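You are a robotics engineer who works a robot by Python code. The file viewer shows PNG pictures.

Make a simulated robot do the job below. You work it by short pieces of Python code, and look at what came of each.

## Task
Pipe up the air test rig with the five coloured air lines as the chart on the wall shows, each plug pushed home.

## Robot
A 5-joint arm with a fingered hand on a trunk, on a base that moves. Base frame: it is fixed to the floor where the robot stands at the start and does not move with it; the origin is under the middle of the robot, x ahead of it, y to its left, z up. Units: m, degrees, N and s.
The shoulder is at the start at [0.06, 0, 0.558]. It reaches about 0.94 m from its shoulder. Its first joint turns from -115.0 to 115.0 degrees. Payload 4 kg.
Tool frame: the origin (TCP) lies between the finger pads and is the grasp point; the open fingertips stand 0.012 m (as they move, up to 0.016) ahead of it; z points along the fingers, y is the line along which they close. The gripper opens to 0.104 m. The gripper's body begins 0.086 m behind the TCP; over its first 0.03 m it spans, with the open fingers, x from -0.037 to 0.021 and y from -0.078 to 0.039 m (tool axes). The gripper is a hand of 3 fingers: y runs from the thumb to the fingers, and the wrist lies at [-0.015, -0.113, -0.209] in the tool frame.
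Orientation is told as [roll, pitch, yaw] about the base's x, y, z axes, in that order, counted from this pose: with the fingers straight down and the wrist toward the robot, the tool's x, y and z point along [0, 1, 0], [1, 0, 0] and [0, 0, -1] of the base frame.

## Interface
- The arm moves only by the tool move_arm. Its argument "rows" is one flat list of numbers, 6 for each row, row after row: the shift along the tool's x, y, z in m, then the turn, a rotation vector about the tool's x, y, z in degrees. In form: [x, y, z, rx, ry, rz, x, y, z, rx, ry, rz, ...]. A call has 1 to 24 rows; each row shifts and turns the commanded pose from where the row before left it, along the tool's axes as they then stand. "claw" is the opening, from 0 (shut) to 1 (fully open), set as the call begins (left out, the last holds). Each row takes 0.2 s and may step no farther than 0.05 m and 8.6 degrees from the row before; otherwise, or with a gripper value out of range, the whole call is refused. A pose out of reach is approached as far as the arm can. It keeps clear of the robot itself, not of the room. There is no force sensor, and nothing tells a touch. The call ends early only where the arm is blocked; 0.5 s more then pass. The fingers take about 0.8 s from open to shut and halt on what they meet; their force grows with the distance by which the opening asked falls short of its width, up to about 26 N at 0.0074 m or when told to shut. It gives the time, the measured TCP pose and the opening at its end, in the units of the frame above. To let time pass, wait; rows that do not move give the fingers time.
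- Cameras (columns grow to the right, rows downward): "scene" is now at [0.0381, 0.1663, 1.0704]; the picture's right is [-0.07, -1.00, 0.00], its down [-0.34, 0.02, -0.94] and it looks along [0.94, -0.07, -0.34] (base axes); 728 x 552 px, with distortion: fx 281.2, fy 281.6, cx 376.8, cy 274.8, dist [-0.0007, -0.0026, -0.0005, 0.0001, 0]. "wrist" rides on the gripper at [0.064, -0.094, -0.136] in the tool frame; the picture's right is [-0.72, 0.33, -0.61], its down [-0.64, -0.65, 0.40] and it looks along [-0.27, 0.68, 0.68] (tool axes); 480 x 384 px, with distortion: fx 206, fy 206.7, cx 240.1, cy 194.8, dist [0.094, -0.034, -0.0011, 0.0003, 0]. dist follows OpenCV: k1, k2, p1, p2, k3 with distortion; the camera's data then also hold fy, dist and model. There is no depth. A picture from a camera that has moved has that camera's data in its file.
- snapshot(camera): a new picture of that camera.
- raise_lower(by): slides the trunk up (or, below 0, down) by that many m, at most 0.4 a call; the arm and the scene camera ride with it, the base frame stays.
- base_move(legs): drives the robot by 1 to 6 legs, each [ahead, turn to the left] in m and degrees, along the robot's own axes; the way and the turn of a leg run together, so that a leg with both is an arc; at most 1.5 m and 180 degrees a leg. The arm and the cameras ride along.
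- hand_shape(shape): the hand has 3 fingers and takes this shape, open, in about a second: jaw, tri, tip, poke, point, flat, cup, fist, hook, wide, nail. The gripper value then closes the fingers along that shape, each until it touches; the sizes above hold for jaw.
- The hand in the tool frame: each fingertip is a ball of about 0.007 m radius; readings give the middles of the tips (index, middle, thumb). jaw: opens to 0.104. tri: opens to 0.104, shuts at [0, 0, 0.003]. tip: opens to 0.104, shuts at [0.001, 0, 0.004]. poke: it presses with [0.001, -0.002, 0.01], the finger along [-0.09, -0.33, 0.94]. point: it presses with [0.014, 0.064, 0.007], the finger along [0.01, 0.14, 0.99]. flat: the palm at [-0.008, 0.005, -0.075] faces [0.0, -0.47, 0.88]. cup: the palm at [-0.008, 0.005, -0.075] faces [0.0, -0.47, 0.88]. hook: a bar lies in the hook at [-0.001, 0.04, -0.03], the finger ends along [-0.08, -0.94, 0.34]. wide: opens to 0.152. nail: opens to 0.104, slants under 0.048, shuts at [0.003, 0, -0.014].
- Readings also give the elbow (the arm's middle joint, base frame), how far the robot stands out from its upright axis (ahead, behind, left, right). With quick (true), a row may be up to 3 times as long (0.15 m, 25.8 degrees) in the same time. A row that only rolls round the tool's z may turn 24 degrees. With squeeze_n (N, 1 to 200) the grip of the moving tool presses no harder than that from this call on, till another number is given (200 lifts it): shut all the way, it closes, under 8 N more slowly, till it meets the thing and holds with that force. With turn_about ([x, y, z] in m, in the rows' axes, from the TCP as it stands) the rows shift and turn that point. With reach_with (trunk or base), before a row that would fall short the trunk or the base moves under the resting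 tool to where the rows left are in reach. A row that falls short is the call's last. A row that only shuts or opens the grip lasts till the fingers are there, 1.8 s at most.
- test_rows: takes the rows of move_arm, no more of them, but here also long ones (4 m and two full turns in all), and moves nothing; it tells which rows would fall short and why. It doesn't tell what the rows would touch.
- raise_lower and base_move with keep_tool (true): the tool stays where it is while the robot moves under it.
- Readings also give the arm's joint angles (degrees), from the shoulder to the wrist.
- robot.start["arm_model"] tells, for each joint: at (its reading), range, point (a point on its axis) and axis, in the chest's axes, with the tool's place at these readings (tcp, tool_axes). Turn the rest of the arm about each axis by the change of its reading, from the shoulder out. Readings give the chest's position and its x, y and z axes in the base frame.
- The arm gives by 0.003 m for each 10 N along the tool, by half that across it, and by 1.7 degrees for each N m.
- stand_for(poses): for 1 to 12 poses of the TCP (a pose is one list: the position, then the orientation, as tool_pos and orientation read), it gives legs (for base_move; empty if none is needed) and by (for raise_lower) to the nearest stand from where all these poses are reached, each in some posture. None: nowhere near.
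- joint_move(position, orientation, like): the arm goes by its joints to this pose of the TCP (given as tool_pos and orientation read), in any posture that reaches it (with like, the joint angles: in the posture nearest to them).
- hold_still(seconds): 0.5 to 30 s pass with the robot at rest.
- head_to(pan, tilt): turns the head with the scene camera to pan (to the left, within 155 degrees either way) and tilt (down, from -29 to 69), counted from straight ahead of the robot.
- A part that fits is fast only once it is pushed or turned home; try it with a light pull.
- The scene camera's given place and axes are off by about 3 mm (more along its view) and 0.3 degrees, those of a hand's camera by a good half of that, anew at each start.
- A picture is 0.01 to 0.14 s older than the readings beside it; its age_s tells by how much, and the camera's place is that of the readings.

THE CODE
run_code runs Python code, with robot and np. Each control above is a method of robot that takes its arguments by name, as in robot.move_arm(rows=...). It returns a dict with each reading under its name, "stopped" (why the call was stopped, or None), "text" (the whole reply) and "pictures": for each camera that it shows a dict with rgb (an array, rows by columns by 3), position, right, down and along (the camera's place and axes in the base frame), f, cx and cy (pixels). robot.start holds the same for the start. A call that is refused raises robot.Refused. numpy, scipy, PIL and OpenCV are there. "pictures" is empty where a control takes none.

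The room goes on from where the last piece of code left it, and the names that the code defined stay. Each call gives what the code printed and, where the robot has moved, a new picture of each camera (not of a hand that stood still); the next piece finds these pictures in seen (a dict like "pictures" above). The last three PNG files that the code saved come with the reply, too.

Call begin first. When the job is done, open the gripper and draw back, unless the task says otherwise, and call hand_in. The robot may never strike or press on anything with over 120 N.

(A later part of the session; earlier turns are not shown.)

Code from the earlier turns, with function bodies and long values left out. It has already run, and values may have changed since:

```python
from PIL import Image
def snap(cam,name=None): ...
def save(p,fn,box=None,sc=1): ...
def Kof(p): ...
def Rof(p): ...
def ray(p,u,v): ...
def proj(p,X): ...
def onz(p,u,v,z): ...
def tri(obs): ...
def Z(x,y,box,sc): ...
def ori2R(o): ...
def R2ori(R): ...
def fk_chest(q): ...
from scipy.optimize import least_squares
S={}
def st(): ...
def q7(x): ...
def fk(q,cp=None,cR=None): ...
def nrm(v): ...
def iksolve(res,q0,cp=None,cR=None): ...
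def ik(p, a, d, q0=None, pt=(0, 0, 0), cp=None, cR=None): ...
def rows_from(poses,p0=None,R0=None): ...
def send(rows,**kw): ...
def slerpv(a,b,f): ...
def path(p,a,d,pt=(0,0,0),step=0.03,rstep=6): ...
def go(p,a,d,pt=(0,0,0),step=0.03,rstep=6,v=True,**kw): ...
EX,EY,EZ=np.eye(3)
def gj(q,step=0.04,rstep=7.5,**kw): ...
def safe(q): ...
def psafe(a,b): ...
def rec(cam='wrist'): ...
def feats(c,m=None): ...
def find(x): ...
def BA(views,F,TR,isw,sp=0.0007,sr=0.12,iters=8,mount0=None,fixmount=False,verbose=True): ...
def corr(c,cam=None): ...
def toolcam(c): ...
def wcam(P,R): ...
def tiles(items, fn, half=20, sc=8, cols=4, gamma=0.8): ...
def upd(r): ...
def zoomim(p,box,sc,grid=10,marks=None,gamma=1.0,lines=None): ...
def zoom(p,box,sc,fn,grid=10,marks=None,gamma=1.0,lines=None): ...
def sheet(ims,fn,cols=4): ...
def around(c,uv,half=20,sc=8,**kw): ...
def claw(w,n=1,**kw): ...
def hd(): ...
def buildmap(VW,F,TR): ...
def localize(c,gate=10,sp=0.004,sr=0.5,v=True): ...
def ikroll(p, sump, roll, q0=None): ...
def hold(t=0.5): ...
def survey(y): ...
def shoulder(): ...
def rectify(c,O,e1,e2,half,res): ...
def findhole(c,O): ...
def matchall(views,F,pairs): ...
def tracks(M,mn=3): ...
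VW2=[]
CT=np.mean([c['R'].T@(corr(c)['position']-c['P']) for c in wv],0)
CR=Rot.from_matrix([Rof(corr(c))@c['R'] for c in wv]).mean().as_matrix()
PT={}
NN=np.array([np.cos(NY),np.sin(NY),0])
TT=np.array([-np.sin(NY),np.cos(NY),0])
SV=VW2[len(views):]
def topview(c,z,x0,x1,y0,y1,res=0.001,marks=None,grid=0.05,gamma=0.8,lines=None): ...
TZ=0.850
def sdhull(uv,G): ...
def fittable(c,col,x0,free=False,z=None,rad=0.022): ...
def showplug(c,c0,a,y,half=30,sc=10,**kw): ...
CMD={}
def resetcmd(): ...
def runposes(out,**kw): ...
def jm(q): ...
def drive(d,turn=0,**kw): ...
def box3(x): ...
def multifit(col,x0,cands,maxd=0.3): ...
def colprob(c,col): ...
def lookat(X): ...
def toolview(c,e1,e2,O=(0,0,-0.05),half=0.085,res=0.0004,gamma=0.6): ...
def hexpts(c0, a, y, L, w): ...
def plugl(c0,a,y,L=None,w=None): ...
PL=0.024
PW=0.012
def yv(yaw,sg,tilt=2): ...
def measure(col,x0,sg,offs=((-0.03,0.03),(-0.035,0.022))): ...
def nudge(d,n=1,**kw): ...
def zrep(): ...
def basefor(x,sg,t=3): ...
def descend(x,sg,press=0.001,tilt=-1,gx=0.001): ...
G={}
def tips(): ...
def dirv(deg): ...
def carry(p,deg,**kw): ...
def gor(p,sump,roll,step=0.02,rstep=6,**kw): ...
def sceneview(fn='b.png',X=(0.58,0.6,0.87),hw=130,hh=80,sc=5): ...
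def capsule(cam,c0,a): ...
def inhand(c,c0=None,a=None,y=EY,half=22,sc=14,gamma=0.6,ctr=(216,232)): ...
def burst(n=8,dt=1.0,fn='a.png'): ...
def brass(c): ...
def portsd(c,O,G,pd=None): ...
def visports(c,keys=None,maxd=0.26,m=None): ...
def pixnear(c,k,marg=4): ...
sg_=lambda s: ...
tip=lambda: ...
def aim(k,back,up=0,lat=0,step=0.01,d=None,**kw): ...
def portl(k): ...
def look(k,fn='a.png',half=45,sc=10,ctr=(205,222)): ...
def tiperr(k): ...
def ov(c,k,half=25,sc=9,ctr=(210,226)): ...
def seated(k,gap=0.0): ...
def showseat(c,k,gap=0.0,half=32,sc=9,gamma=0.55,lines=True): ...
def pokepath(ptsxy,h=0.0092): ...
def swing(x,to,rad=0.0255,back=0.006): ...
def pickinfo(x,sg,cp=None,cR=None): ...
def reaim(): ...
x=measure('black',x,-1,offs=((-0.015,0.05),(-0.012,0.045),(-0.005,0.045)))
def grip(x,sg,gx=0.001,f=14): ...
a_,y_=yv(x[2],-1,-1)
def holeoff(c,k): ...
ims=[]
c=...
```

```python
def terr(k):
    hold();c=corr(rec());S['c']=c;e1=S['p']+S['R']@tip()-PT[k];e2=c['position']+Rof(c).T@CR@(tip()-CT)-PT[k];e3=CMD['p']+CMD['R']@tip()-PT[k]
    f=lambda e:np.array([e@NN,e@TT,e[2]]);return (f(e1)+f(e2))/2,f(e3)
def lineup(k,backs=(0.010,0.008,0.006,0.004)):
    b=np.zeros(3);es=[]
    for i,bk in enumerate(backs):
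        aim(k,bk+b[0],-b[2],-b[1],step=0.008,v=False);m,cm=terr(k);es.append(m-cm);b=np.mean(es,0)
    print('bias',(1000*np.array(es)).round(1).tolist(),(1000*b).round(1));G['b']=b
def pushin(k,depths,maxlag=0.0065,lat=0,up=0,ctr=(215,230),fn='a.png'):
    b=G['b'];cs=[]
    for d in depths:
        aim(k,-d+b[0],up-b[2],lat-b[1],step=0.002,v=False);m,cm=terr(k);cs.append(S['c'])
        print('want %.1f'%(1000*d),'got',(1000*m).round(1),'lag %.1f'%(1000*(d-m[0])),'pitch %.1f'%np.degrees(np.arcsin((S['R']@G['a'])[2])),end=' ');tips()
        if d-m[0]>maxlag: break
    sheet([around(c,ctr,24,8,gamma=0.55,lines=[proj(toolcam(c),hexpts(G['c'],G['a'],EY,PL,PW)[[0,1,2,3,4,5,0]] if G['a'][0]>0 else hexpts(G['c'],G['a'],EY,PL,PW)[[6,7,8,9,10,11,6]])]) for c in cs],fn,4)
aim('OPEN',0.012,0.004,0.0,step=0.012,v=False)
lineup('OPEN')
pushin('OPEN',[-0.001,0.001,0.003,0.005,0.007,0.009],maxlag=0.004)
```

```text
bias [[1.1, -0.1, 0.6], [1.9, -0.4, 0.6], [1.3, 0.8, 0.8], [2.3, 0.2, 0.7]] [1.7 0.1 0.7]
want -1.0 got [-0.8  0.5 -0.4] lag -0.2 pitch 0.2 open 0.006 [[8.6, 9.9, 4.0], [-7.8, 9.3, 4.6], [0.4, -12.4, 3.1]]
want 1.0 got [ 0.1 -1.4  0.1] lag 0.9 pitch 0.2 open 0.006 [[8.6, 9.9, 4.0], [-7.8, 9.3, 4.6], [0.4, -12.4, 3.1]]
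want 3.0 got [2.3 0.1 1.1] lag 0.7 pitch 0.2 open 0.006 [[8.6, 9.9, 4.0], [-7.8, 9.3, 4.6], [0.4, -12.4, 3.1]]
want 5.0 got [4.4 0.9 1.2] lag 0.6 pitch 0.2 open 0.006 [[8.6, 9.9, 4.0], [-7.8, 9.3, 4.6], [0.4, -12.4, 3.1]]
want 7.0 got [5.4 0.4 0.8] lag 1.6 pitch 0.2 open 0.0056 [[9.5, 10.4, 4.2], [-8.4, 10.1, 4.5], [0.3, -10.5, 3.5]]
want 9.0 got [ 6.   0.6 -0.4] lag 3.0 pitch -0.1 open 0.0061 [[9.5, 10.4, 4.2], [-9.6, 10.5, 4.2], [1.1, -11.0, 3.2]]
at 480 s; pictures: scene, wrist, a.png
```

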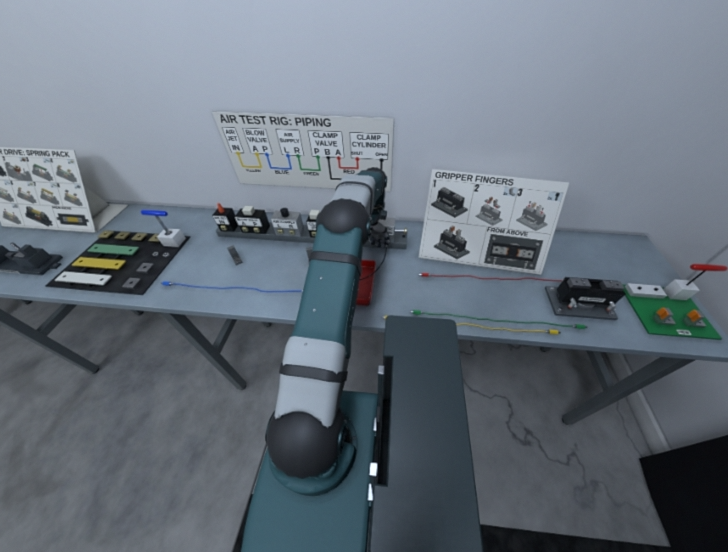

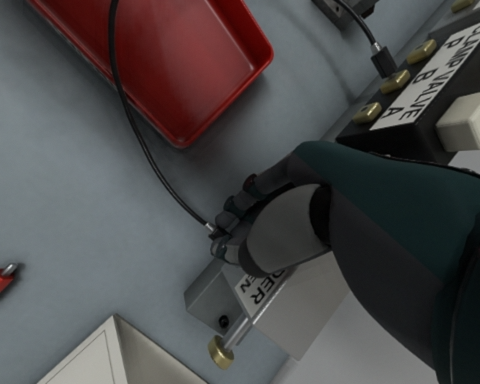

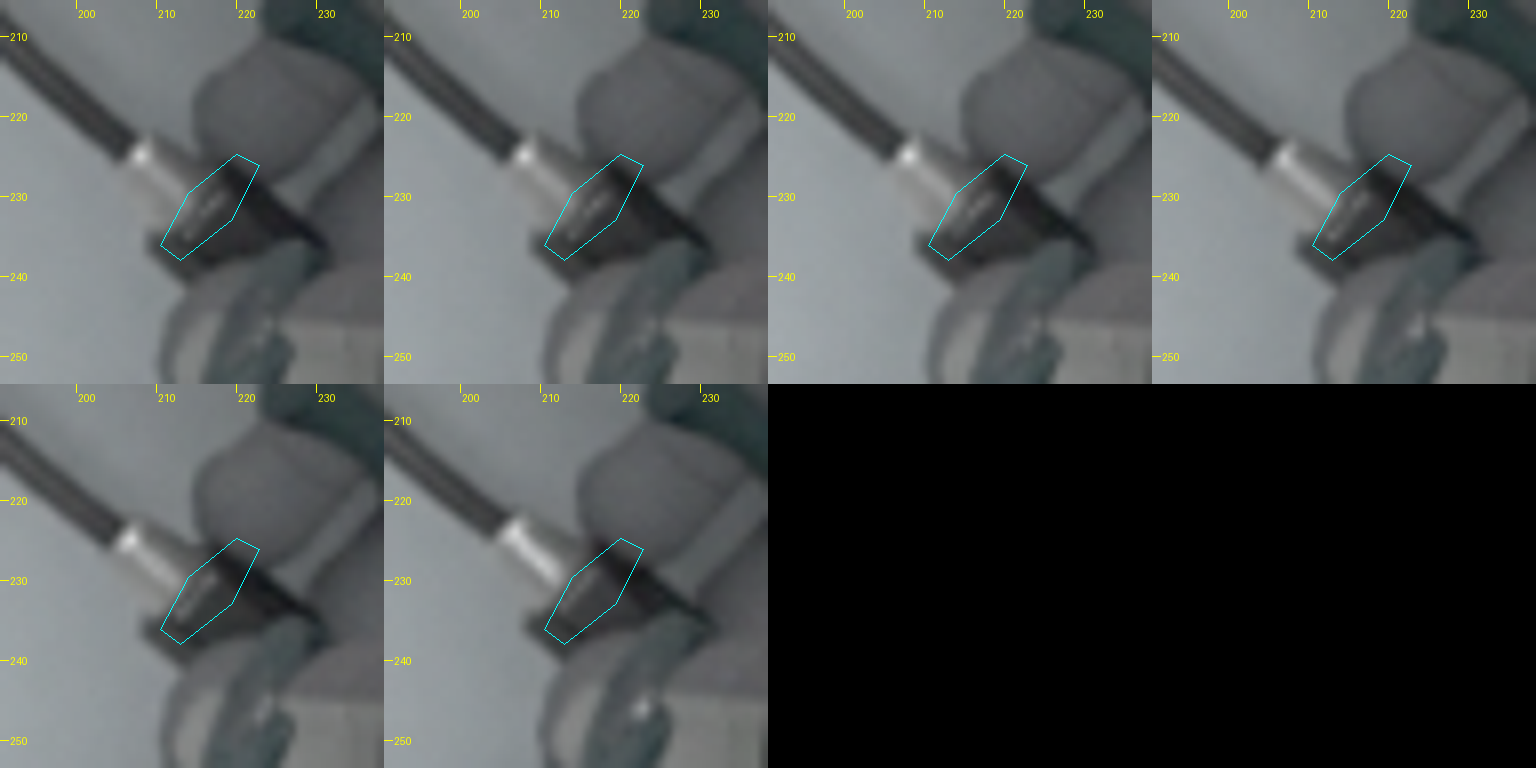

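```python
send([[0]*6],squeeze_n=22)
pushin('OPEN',[0.010,0.0115,0.013,0.0145],maxlag=0.007)
```

```text
want 10.0 got [7.  0.4 0.4] lag 3.0 pitch -0.2 open 0.0045 [[9.5, 10.4, 4.2], [-8.2, 8.6, 3.6], [1.1, -11.0, 3.2]]
want 11.5 got [7.9 1.4 0.8] lag 3.6 pitch -0.2 open 0.0059 [[10.6, 10.7, 3.7], [-7.9, 8.5, 3.7], [1.1, -11.0, 3.2]]
want 13.0 got [9.  1.2 0.7] lag 4.0 pitch -0.2 open 0.0048 [[10.6, 10.7, 3.7], [-7.9, 8.5, 3.7], [1.4, -12.2, 2.5]]
want 14.5 got [11.   1.4  0.7] lag 3.5 pitch -0.2 open 0.0054 [[10.6, 10.7, 3.7], [-7.9, 8.5, 3.7], [0.9, -11.7, 3.4]]
at 486 s; pictures: scene, wrist, a.png
```

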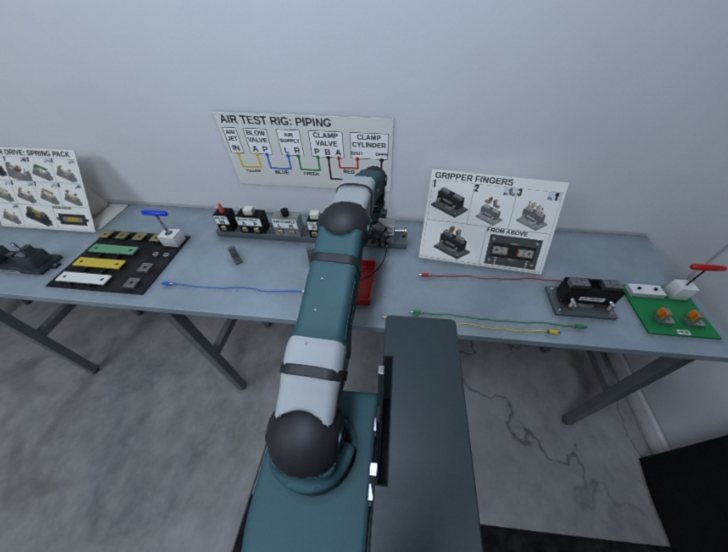

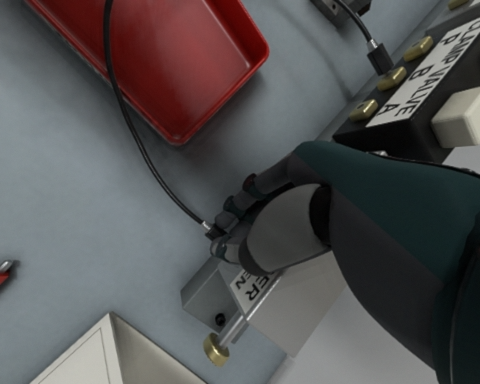

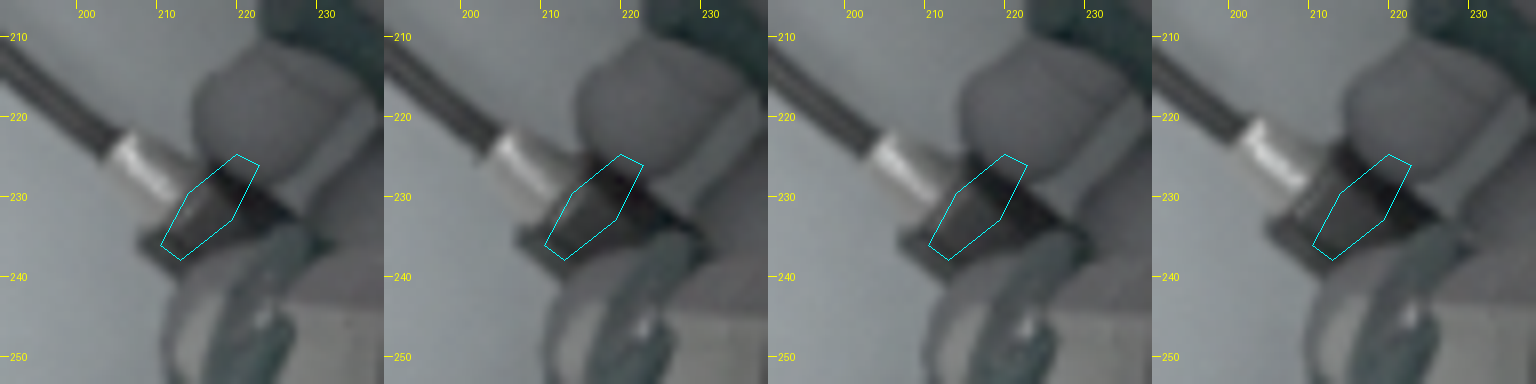

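```python
aim('OPEN',-0.011+G['b'][0],-G['b'][2],-G['b'][1],step=0.002,v=False)
send([[0]*6],squeeze_n=10)
pushin('OPEN',[0.009,0.007,0.005,0.003],fn='b.png')
def release():
    claw(0.024);hold();nudge(CMD['R']@np.array([0,0,-0.03])-NN*0.004,4)
release()
gor([0.66,0.25,0.98],170,-60)
gor([0.63,0.22,0.97],160,30)
V=[]
for p_,sp,ro in [([0.64,0.20,0.95],150,30),([0.655,0.205,0.95],165,65),([0.67,0.20,0.945],172,85)]:
    gor(p_,sp,ro);hold();V.append(corr(rec()))
sheet([showseat(c,'OPEN',lines=False) for c in V]+[showseat(c,'OPEN',0.005) for c in V],'a.png',3)
```

```text
want 9.0 got [9.2 1.4 1.6] lag -0.2 pitch 0.2 open 0.0067 [[8.8, 10.0, 5.1], [-8.8, 8.8, 4.8], [-1.1, -11.4, 3.0]]
want 7.0 got [8.4 0.9 1.6] lag -1.4 pitch 0.2 open 0.0077 [[9.4, 8.6, 2.7], [-8.8, 8.8, 4.8], [-2.0, -12.4, 2.8]]
want 5.0 got [7.4 1.5 1.4] lag -2.4 pitch 0.2 open 0.0066 [[9.4, 8.6, 2.7], [-8.8, 8.8, 4.8], [-2.0, -12.4, 2.8]]
want 3.0 got [4.1 0.4 1.9] lag -1.1 pitch 0.3 open 0.0065 [[7.5, 9.4, 3.0], [-8.7, 8.4, 4.5], [-1.1, -10.3, 2.9]]
at 508 s; pictures: scene, wrist, b.png, a.png
```

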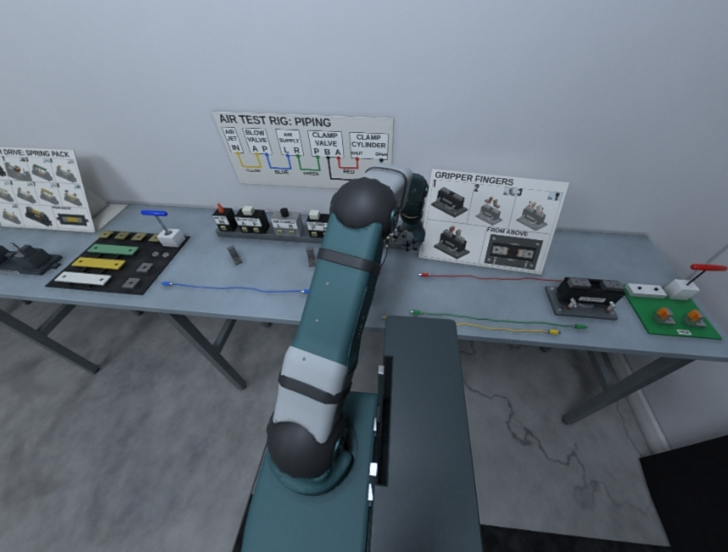

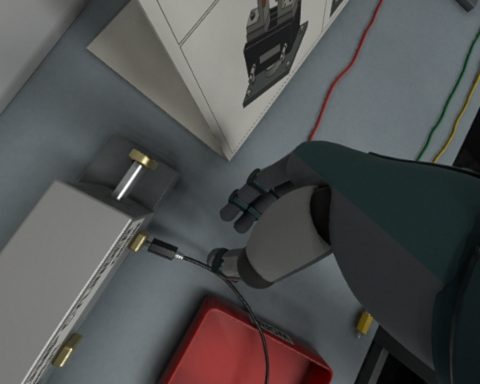

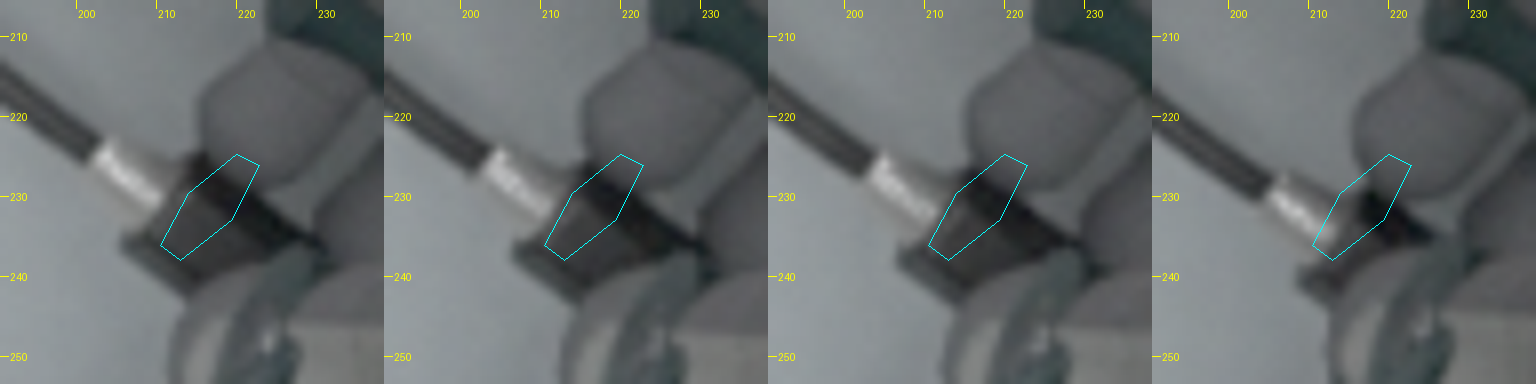

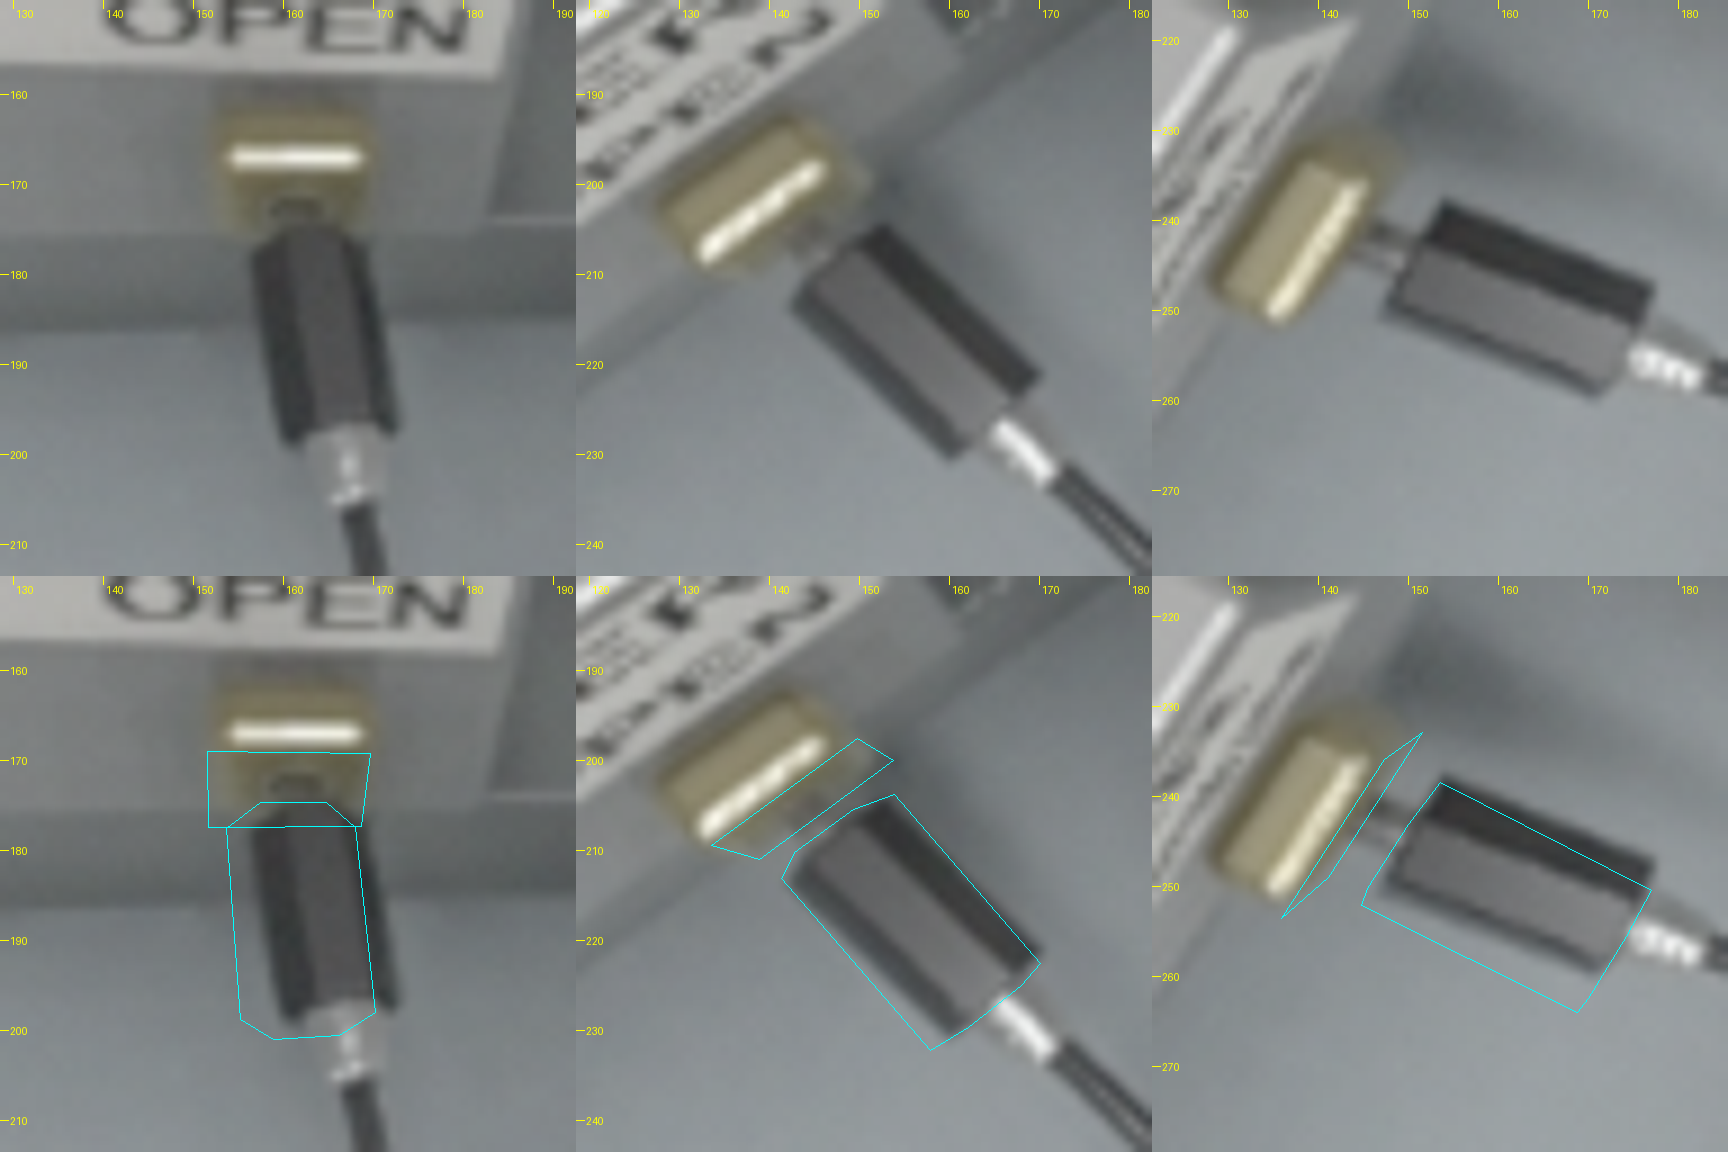

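```python
print(onz(V[2],228,160,0.85))
gor([0.58,0.22,0.98],150,20)
drive(-0.23);print(shoulder(),hd())
c=corr(snap('scene'))
sheet([topview(VW2[4],0.853,0.40,0.78,-0.62,0.2,0.0008,grid=0.05),topview(c,0.853,0.40,0.78,-0.62,0.2,0.0008,grid=0.05)],'a.png',1)
```

```text
[0.7038 0.1254 0.85  ]
[0.068  0.0604 1.0986] 93.70383929583843
at 513 s; pictures: scene, wrist, a.png
```

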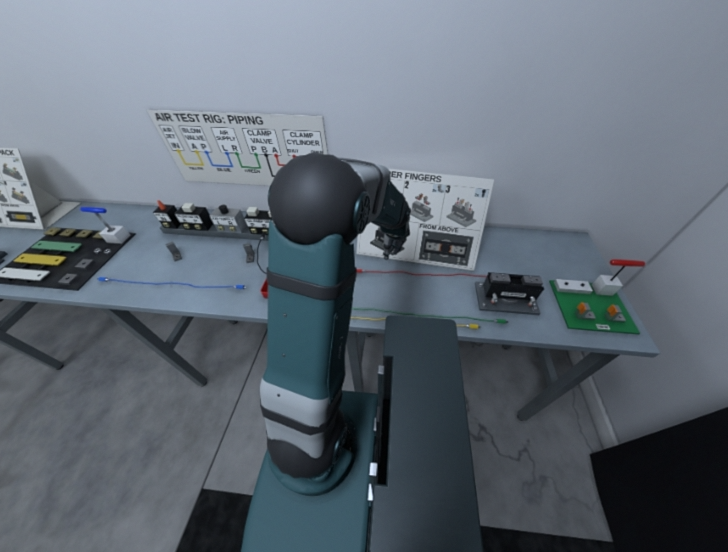

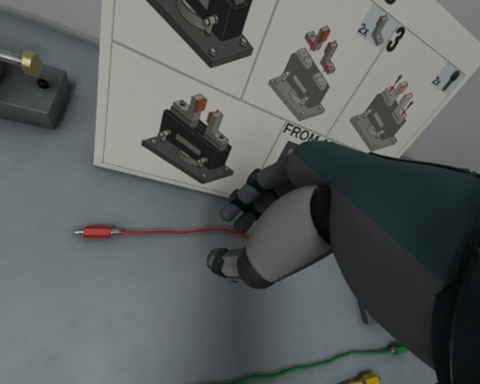

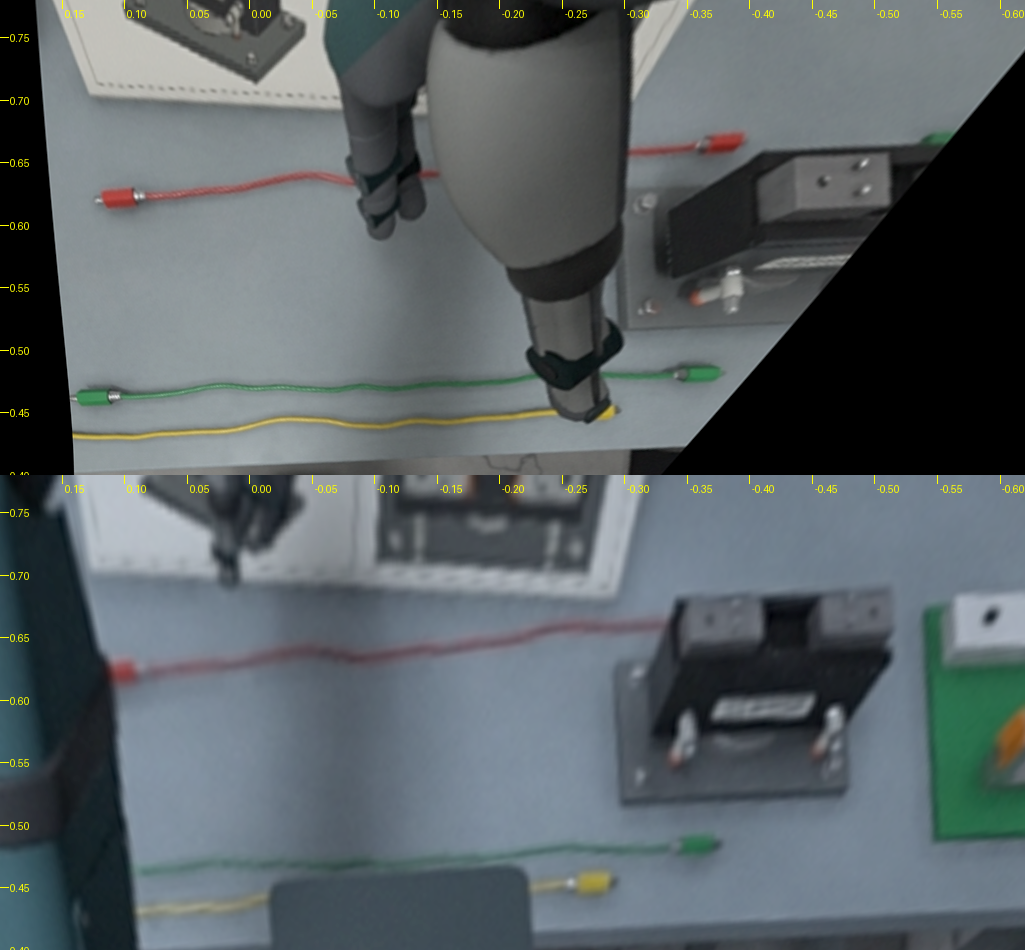

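```python
def tidyfit(c,col,x0): 
    x=fittable(c,col,x0);print(col,x[:2],np.degrees(x[2]).round(1));return x
c=corr(rec());x=tidyfit(c,'red',[0.621,0.103,np.radians(92)]);d,inf=basefor(x,1);print(d,inf)
if abs(d)>0.012: drive(d)
x=measure('red',x,1,offs=((-0.03,0.035),(-0.03,0.028),(-0.028,0.022)));print(pickinfo(x,1))
grip(x,1,gx=0.002)
```

```text
red [0.619 0.101] 95.6
-0.06977804042822207 (array([ 84.3931,  35.2022,   0.    , 112.7604,   0.    ,  -4.3936,   4.6137]), 1.1016923697793278e-14, np.float64(3.0000000000010516))
fit [0.6211 0.1011] 94.0 read err [-0.8  1.6  1.9]
fit [0.6202 0.1008] 94.3 read err [-0.2  0.8  1.8]
fit [0.6203 0.1006] 94.3 read err [-0.9  1.9  0.7]
(array([ 84.5229,  35.0233,   0.    , 112.7512,   0.    ,  -4.2798,   6.1197]), 6.6067578870468366e-15, np.float64(3.8612902972016245))
err [-1.8  0.2  0.7]
at [0.6 0.4 0.7] tips z [7.8, 7.9, 8.7]
plug in tool [ 0.0016 -0.0006  0.0057] [ 0.9981 -0.0002  0.0611]
open 0.0084 [[9.1, 9.4, 3.9], [-9.7, 10.4, 3.7], [0.7, -13.6, 2.9]]
at 526 s; pictures: scene, wrist, a.png, b.png
```

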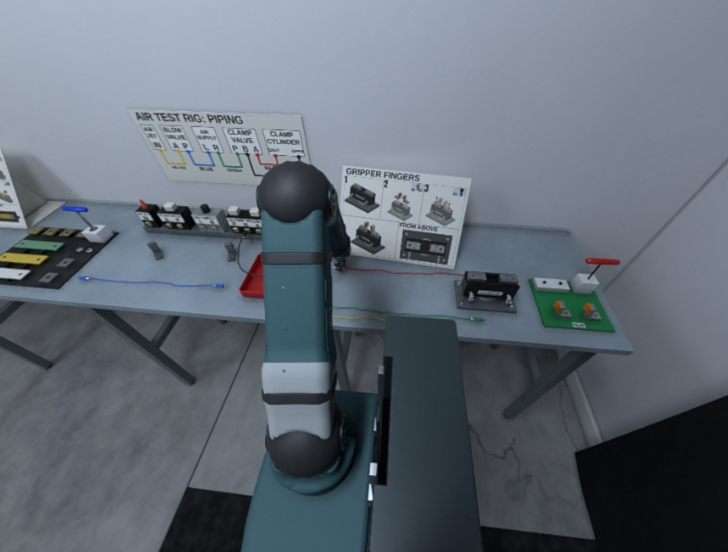

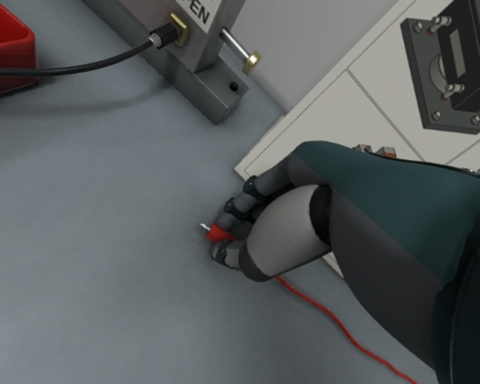

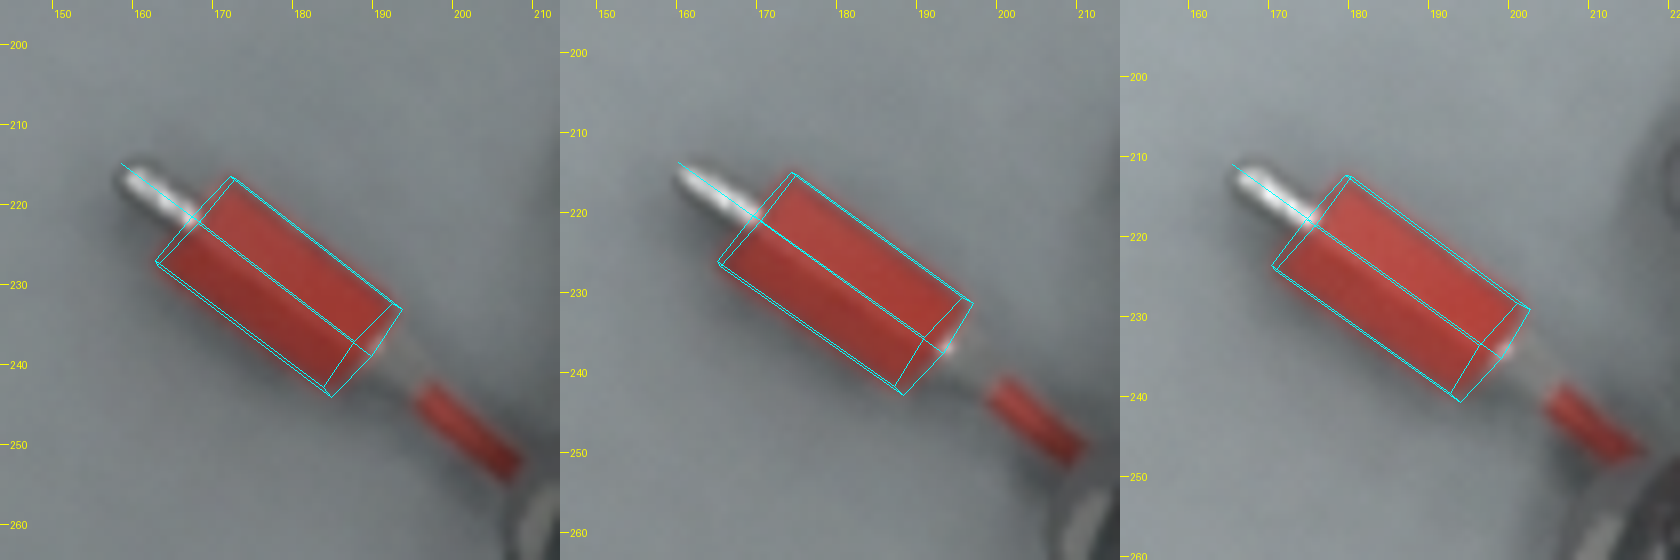

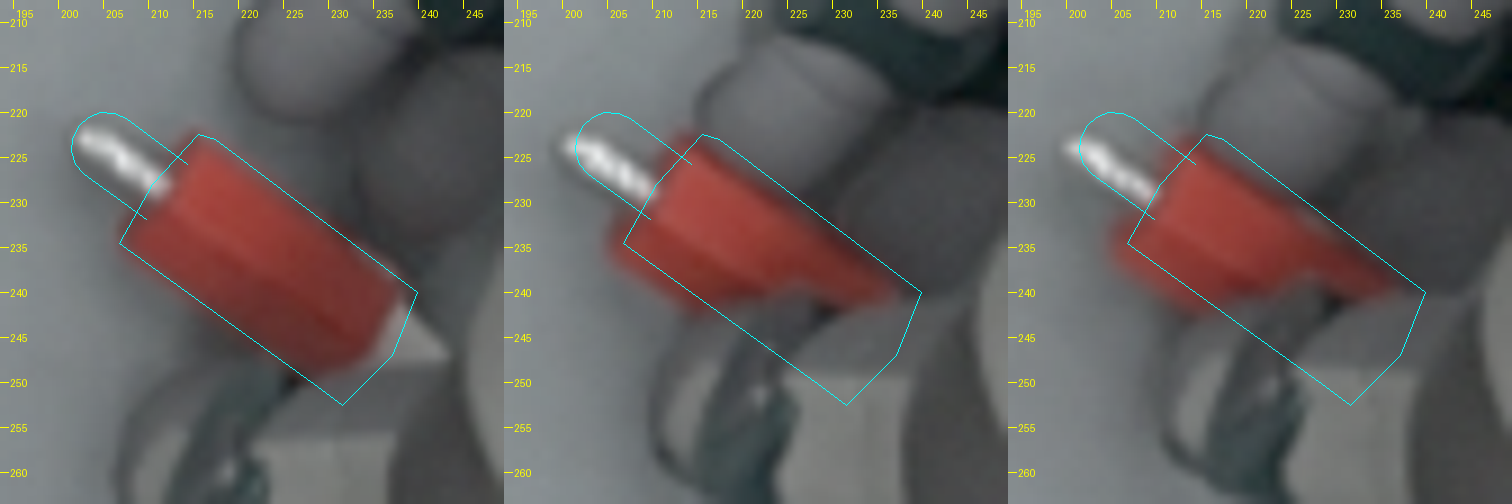

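```python
G['c']=np.array([0.0028,-0.0015,0.0062])
gor([0.62,0.11,0.93],150,10)
gor([0.615,0.12,0.985],165,40)
drive(0.16);sceneview('a.png',X=(0.58,-0.1,0.87),hw=110,hh=70,sc=4)
drive(0.17);print(shoulder(),hd());hold();st();sceneview('b.png',X=(0.58,0.05,0.87),hw=110,hh=70,sc=4);
```

```text
[0.0516 0.3288 1.0979] 93.3767997707245
t 532.9 p [0.5938 0.4524 0.9851] ori [10.3, 25.6, -25.1] q [84.2 28.3 94.3 42.6 39.6] open 0.0084 base [0.0489, 0.2658, 93.3] chest [0.0545 0.2689 1.0974]
at 533 s; pictures: scene, wrist, a.png, b.png
```

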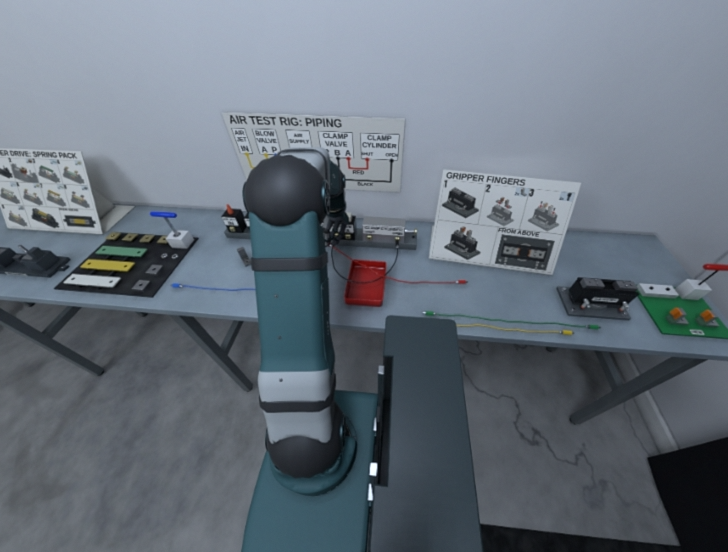

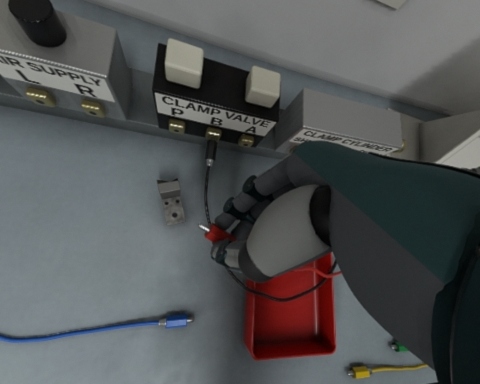

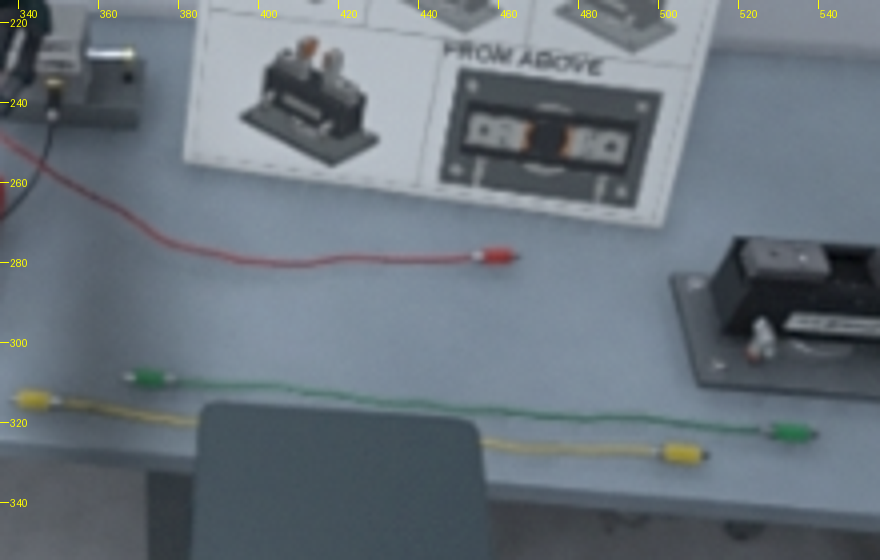

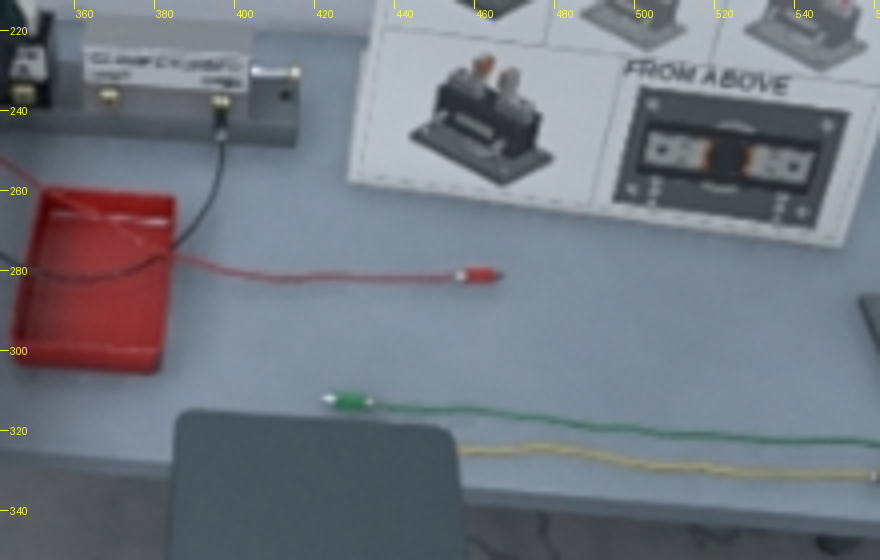

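```python
def fithand(c,col,upd_=True,v=True):
    t=toolcam(c);f=colprob(c,col);U,V=np.meshgrid(np.arange(195,240),np.arange(212,246));Gp=np.c_[U.ravel(),V.ravel()]
    Gp=Gp[(Gp[:,1]<=234)|((Gp[:,0]<=212)&(Gp[:,1]<=240))|((Gp[:,0]<=208))]
    ff=f[Gp[:,1],Gp[:,0]];ff=np.clip(ff/max(0.3,np.percentile(ff[ff>0.2],45)),0,1)
    c0,a0=G['c'].copy(),G['a'].copy();vw=nrm(c0-CT);lat=nrm(np.cross(vw,a0))
    def mdl(x): return c0+a0*x[0]+lat*x[1],nrm(a0+lat*x[2])
    def res(x):
        cc,aa=mdl(x);return np.r_[sg_(sdhull(proj(t,hexpts(cc,aa,EY,PL,0.0125)),Gp))-ff,x[2]/0.1]
    x=least_squares(res,[0,0,0],x_scale=[.001,.001,.05]).x;cc,aa=mdl(x)
    if v: print('in hand: along %.1f lat %.1f turn %.1f'%(1000*x[0],1000*x[1],np.degrees(x[2])),cc,aa)
    if upd_: G['c'],G['a']=cc,aa
    return x
gor([0.62,0.43,0.98],177,85)
aim('cA',0.03,0.06,step=0.015);hold();c=rec();fithand(c,'red');im1=inhand(c,G['c'],G['a'])
aim('cA',0.012,0.015);hold();c=corr(rec());fithand(c,'red');tips()
sheet([im1,inhand(c,G['c'],G['a']),ov(c,'cA',half=34,sc=9,ctr=(205,222))],'a.png')
```

```text
go err mm [ 0.5479 -2.0538  2.286 ] deg 0.17 q [88.4 40.9 75.1 60.7 94.3] open 0.0076
in hand: along -0.1 lat -1.0 turn -4.2 [ 0.0027 -0.0023  0.0067] [ 0.9931 -0.0621  0.0993]
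go err mm [0.2219 0.0999 3.4465] deg 0.19 q [88.3 47.2 71.3 58.8 98.5] open 0.0076
in hand: along -0.2 lat 0.0 turn 0.3 [ 0.0025 -0.0023  0.0067] [ 0.9937 -0.0573  0.0965]
open 0.0076 [[9.1, 9.4, 3.9], [-9.4, 10.4, 3.8], [-0.3, -13.0, 2.7]]
at 540 s; pictures: scene, wrist, a.png
```

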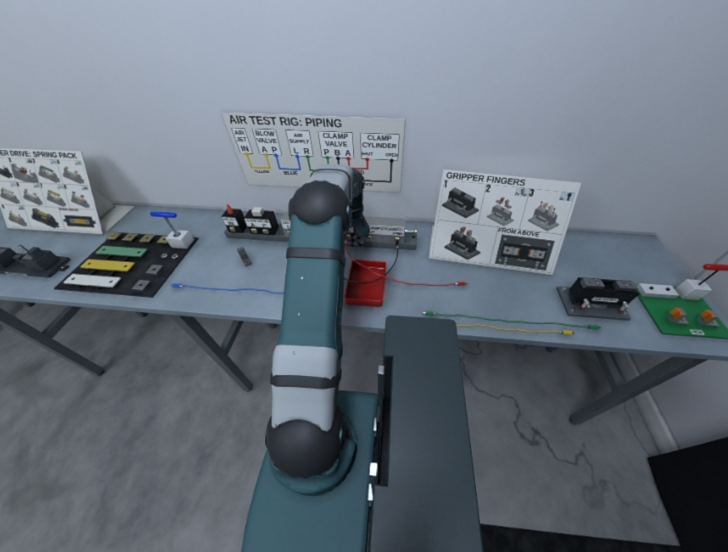

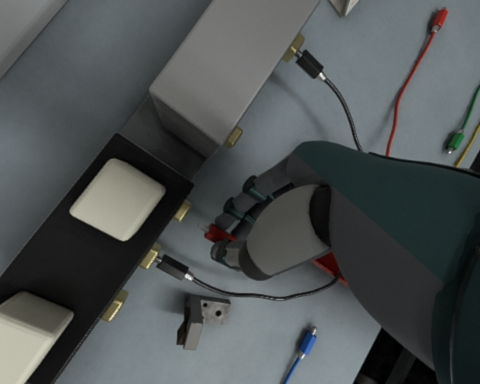

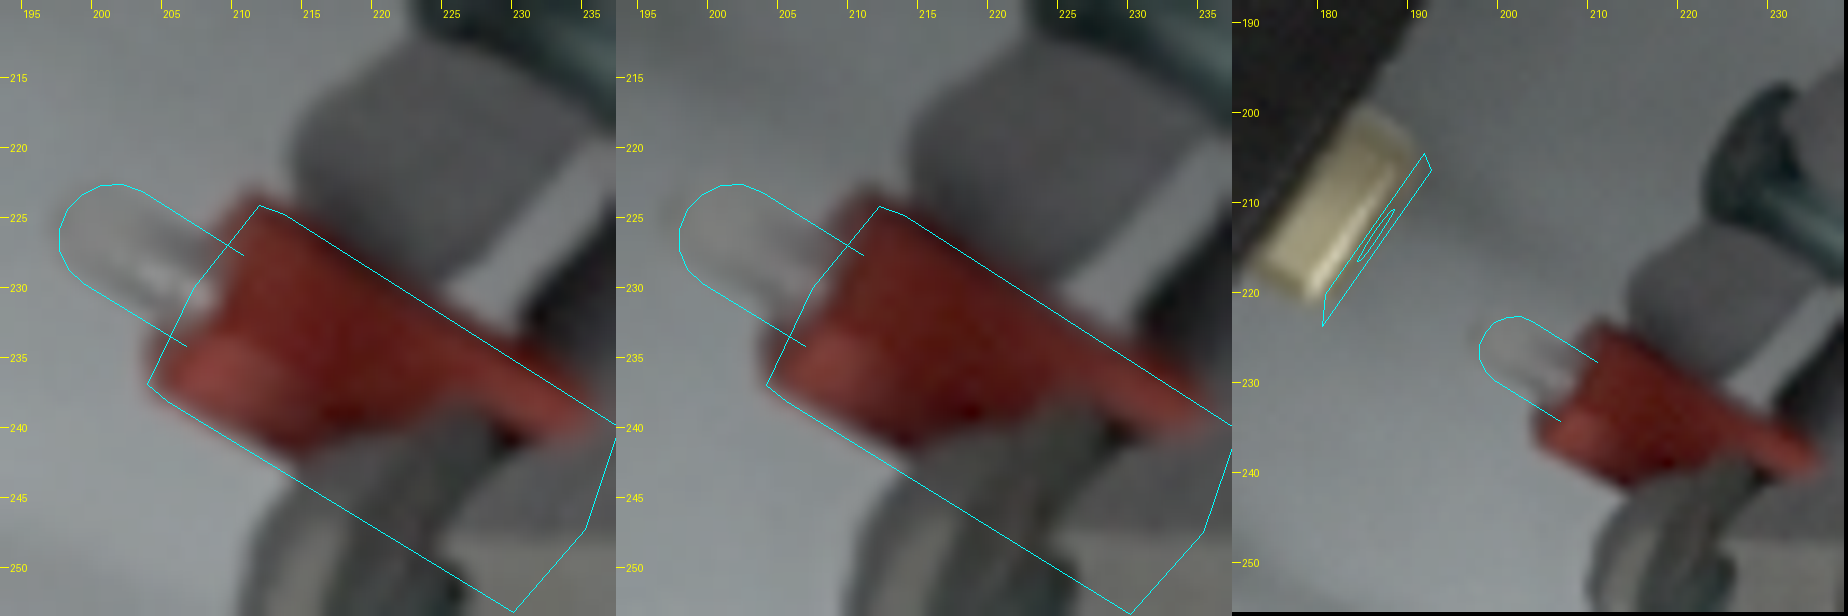

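```python
G['c']=G['c']+[0,0.0004,-0.0003]
lineup('cA')
def step(k,d,col):
    b=G['b'];aim(k,-d+b[0],-b[2],-b[1],step=0.002,v=False);m,cm=terr(k);x=fithand(S['c'],col,False,False)
    print('want %.1f hand %s lag %.1f slip %.1f lat %.1f turn %.1f => nose %.1f'%(1000*d,(1000*m).round(1),1000*(d-m[0]),1000*(x[0]-G.get('x0',0)),1000*x[1],np.degrees(x[2]),1000*(m[0]+x[0]-G.get('x0',0))));return m,x
G['x0']=0;m,x=step('cA',-0.003,'red');G['x0']=x[0];cs=[]
for d in (0.0,0.002,-0.002,0.0035,-0.001,0.005,0.0):
    step('cA',d,'red');cs.append(S['c'])
sheet([ov(c,'cA',half=24,sc=9,ctr=(208,228)) for c in cs],'a.png',4)
```

```text
bias [[-0.6, 1.2, 2.1], [0.2, 0.4, 0.8], [-0.2, 1.0, 0.2], [-0.8, -1.5, 0.8]] [-0.3  0.3  0.9]
want -3.0 hand [-3.3 -0.5  0.4] lag 0.3 slip -0.6 lat -0.0 turn -0.8 => nose -3.9
want 0.0 hand [ 0.8 -1.3 -1. ] lag -0.8 slip 0.4 lat -0.0 turn -2.2 => nose 1.2
want 2.0 hand [ 1.4 -0.7 -0. ] lag 0.6 slip 0.0 lat -0.0 turn -1.8 => nose 1.4
want -2.0 hand [-1.1  0.5 -0.2] lag -0.9 slip 1.1 lat 0.1 turn 1.5 => nose 0.0
want 3.5 hand [ 3.  -0.7  0.2] lag 0.5 slip -0.0 lat -0.2 turn 0.1 => nose 3.0
want -1.0 hand [ 0.6 -0.8  0.1] lag -1.6 slip 1.6 lat 0.3 turn 0.7 => nose 2.2
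want 5.0 hand [ 2.  -1.3 -0.9] lag 3.0 slip -0.1 lat 0.1 turn -1.9 => nose 1.9
want 0.0 hand [ 1.   0.1 -1.2] lag -1.0 slip 1.1 lat 0.2 turn -0.1 => nose 2.1
at 562 s; pictures: scene, wrist, a.png
```

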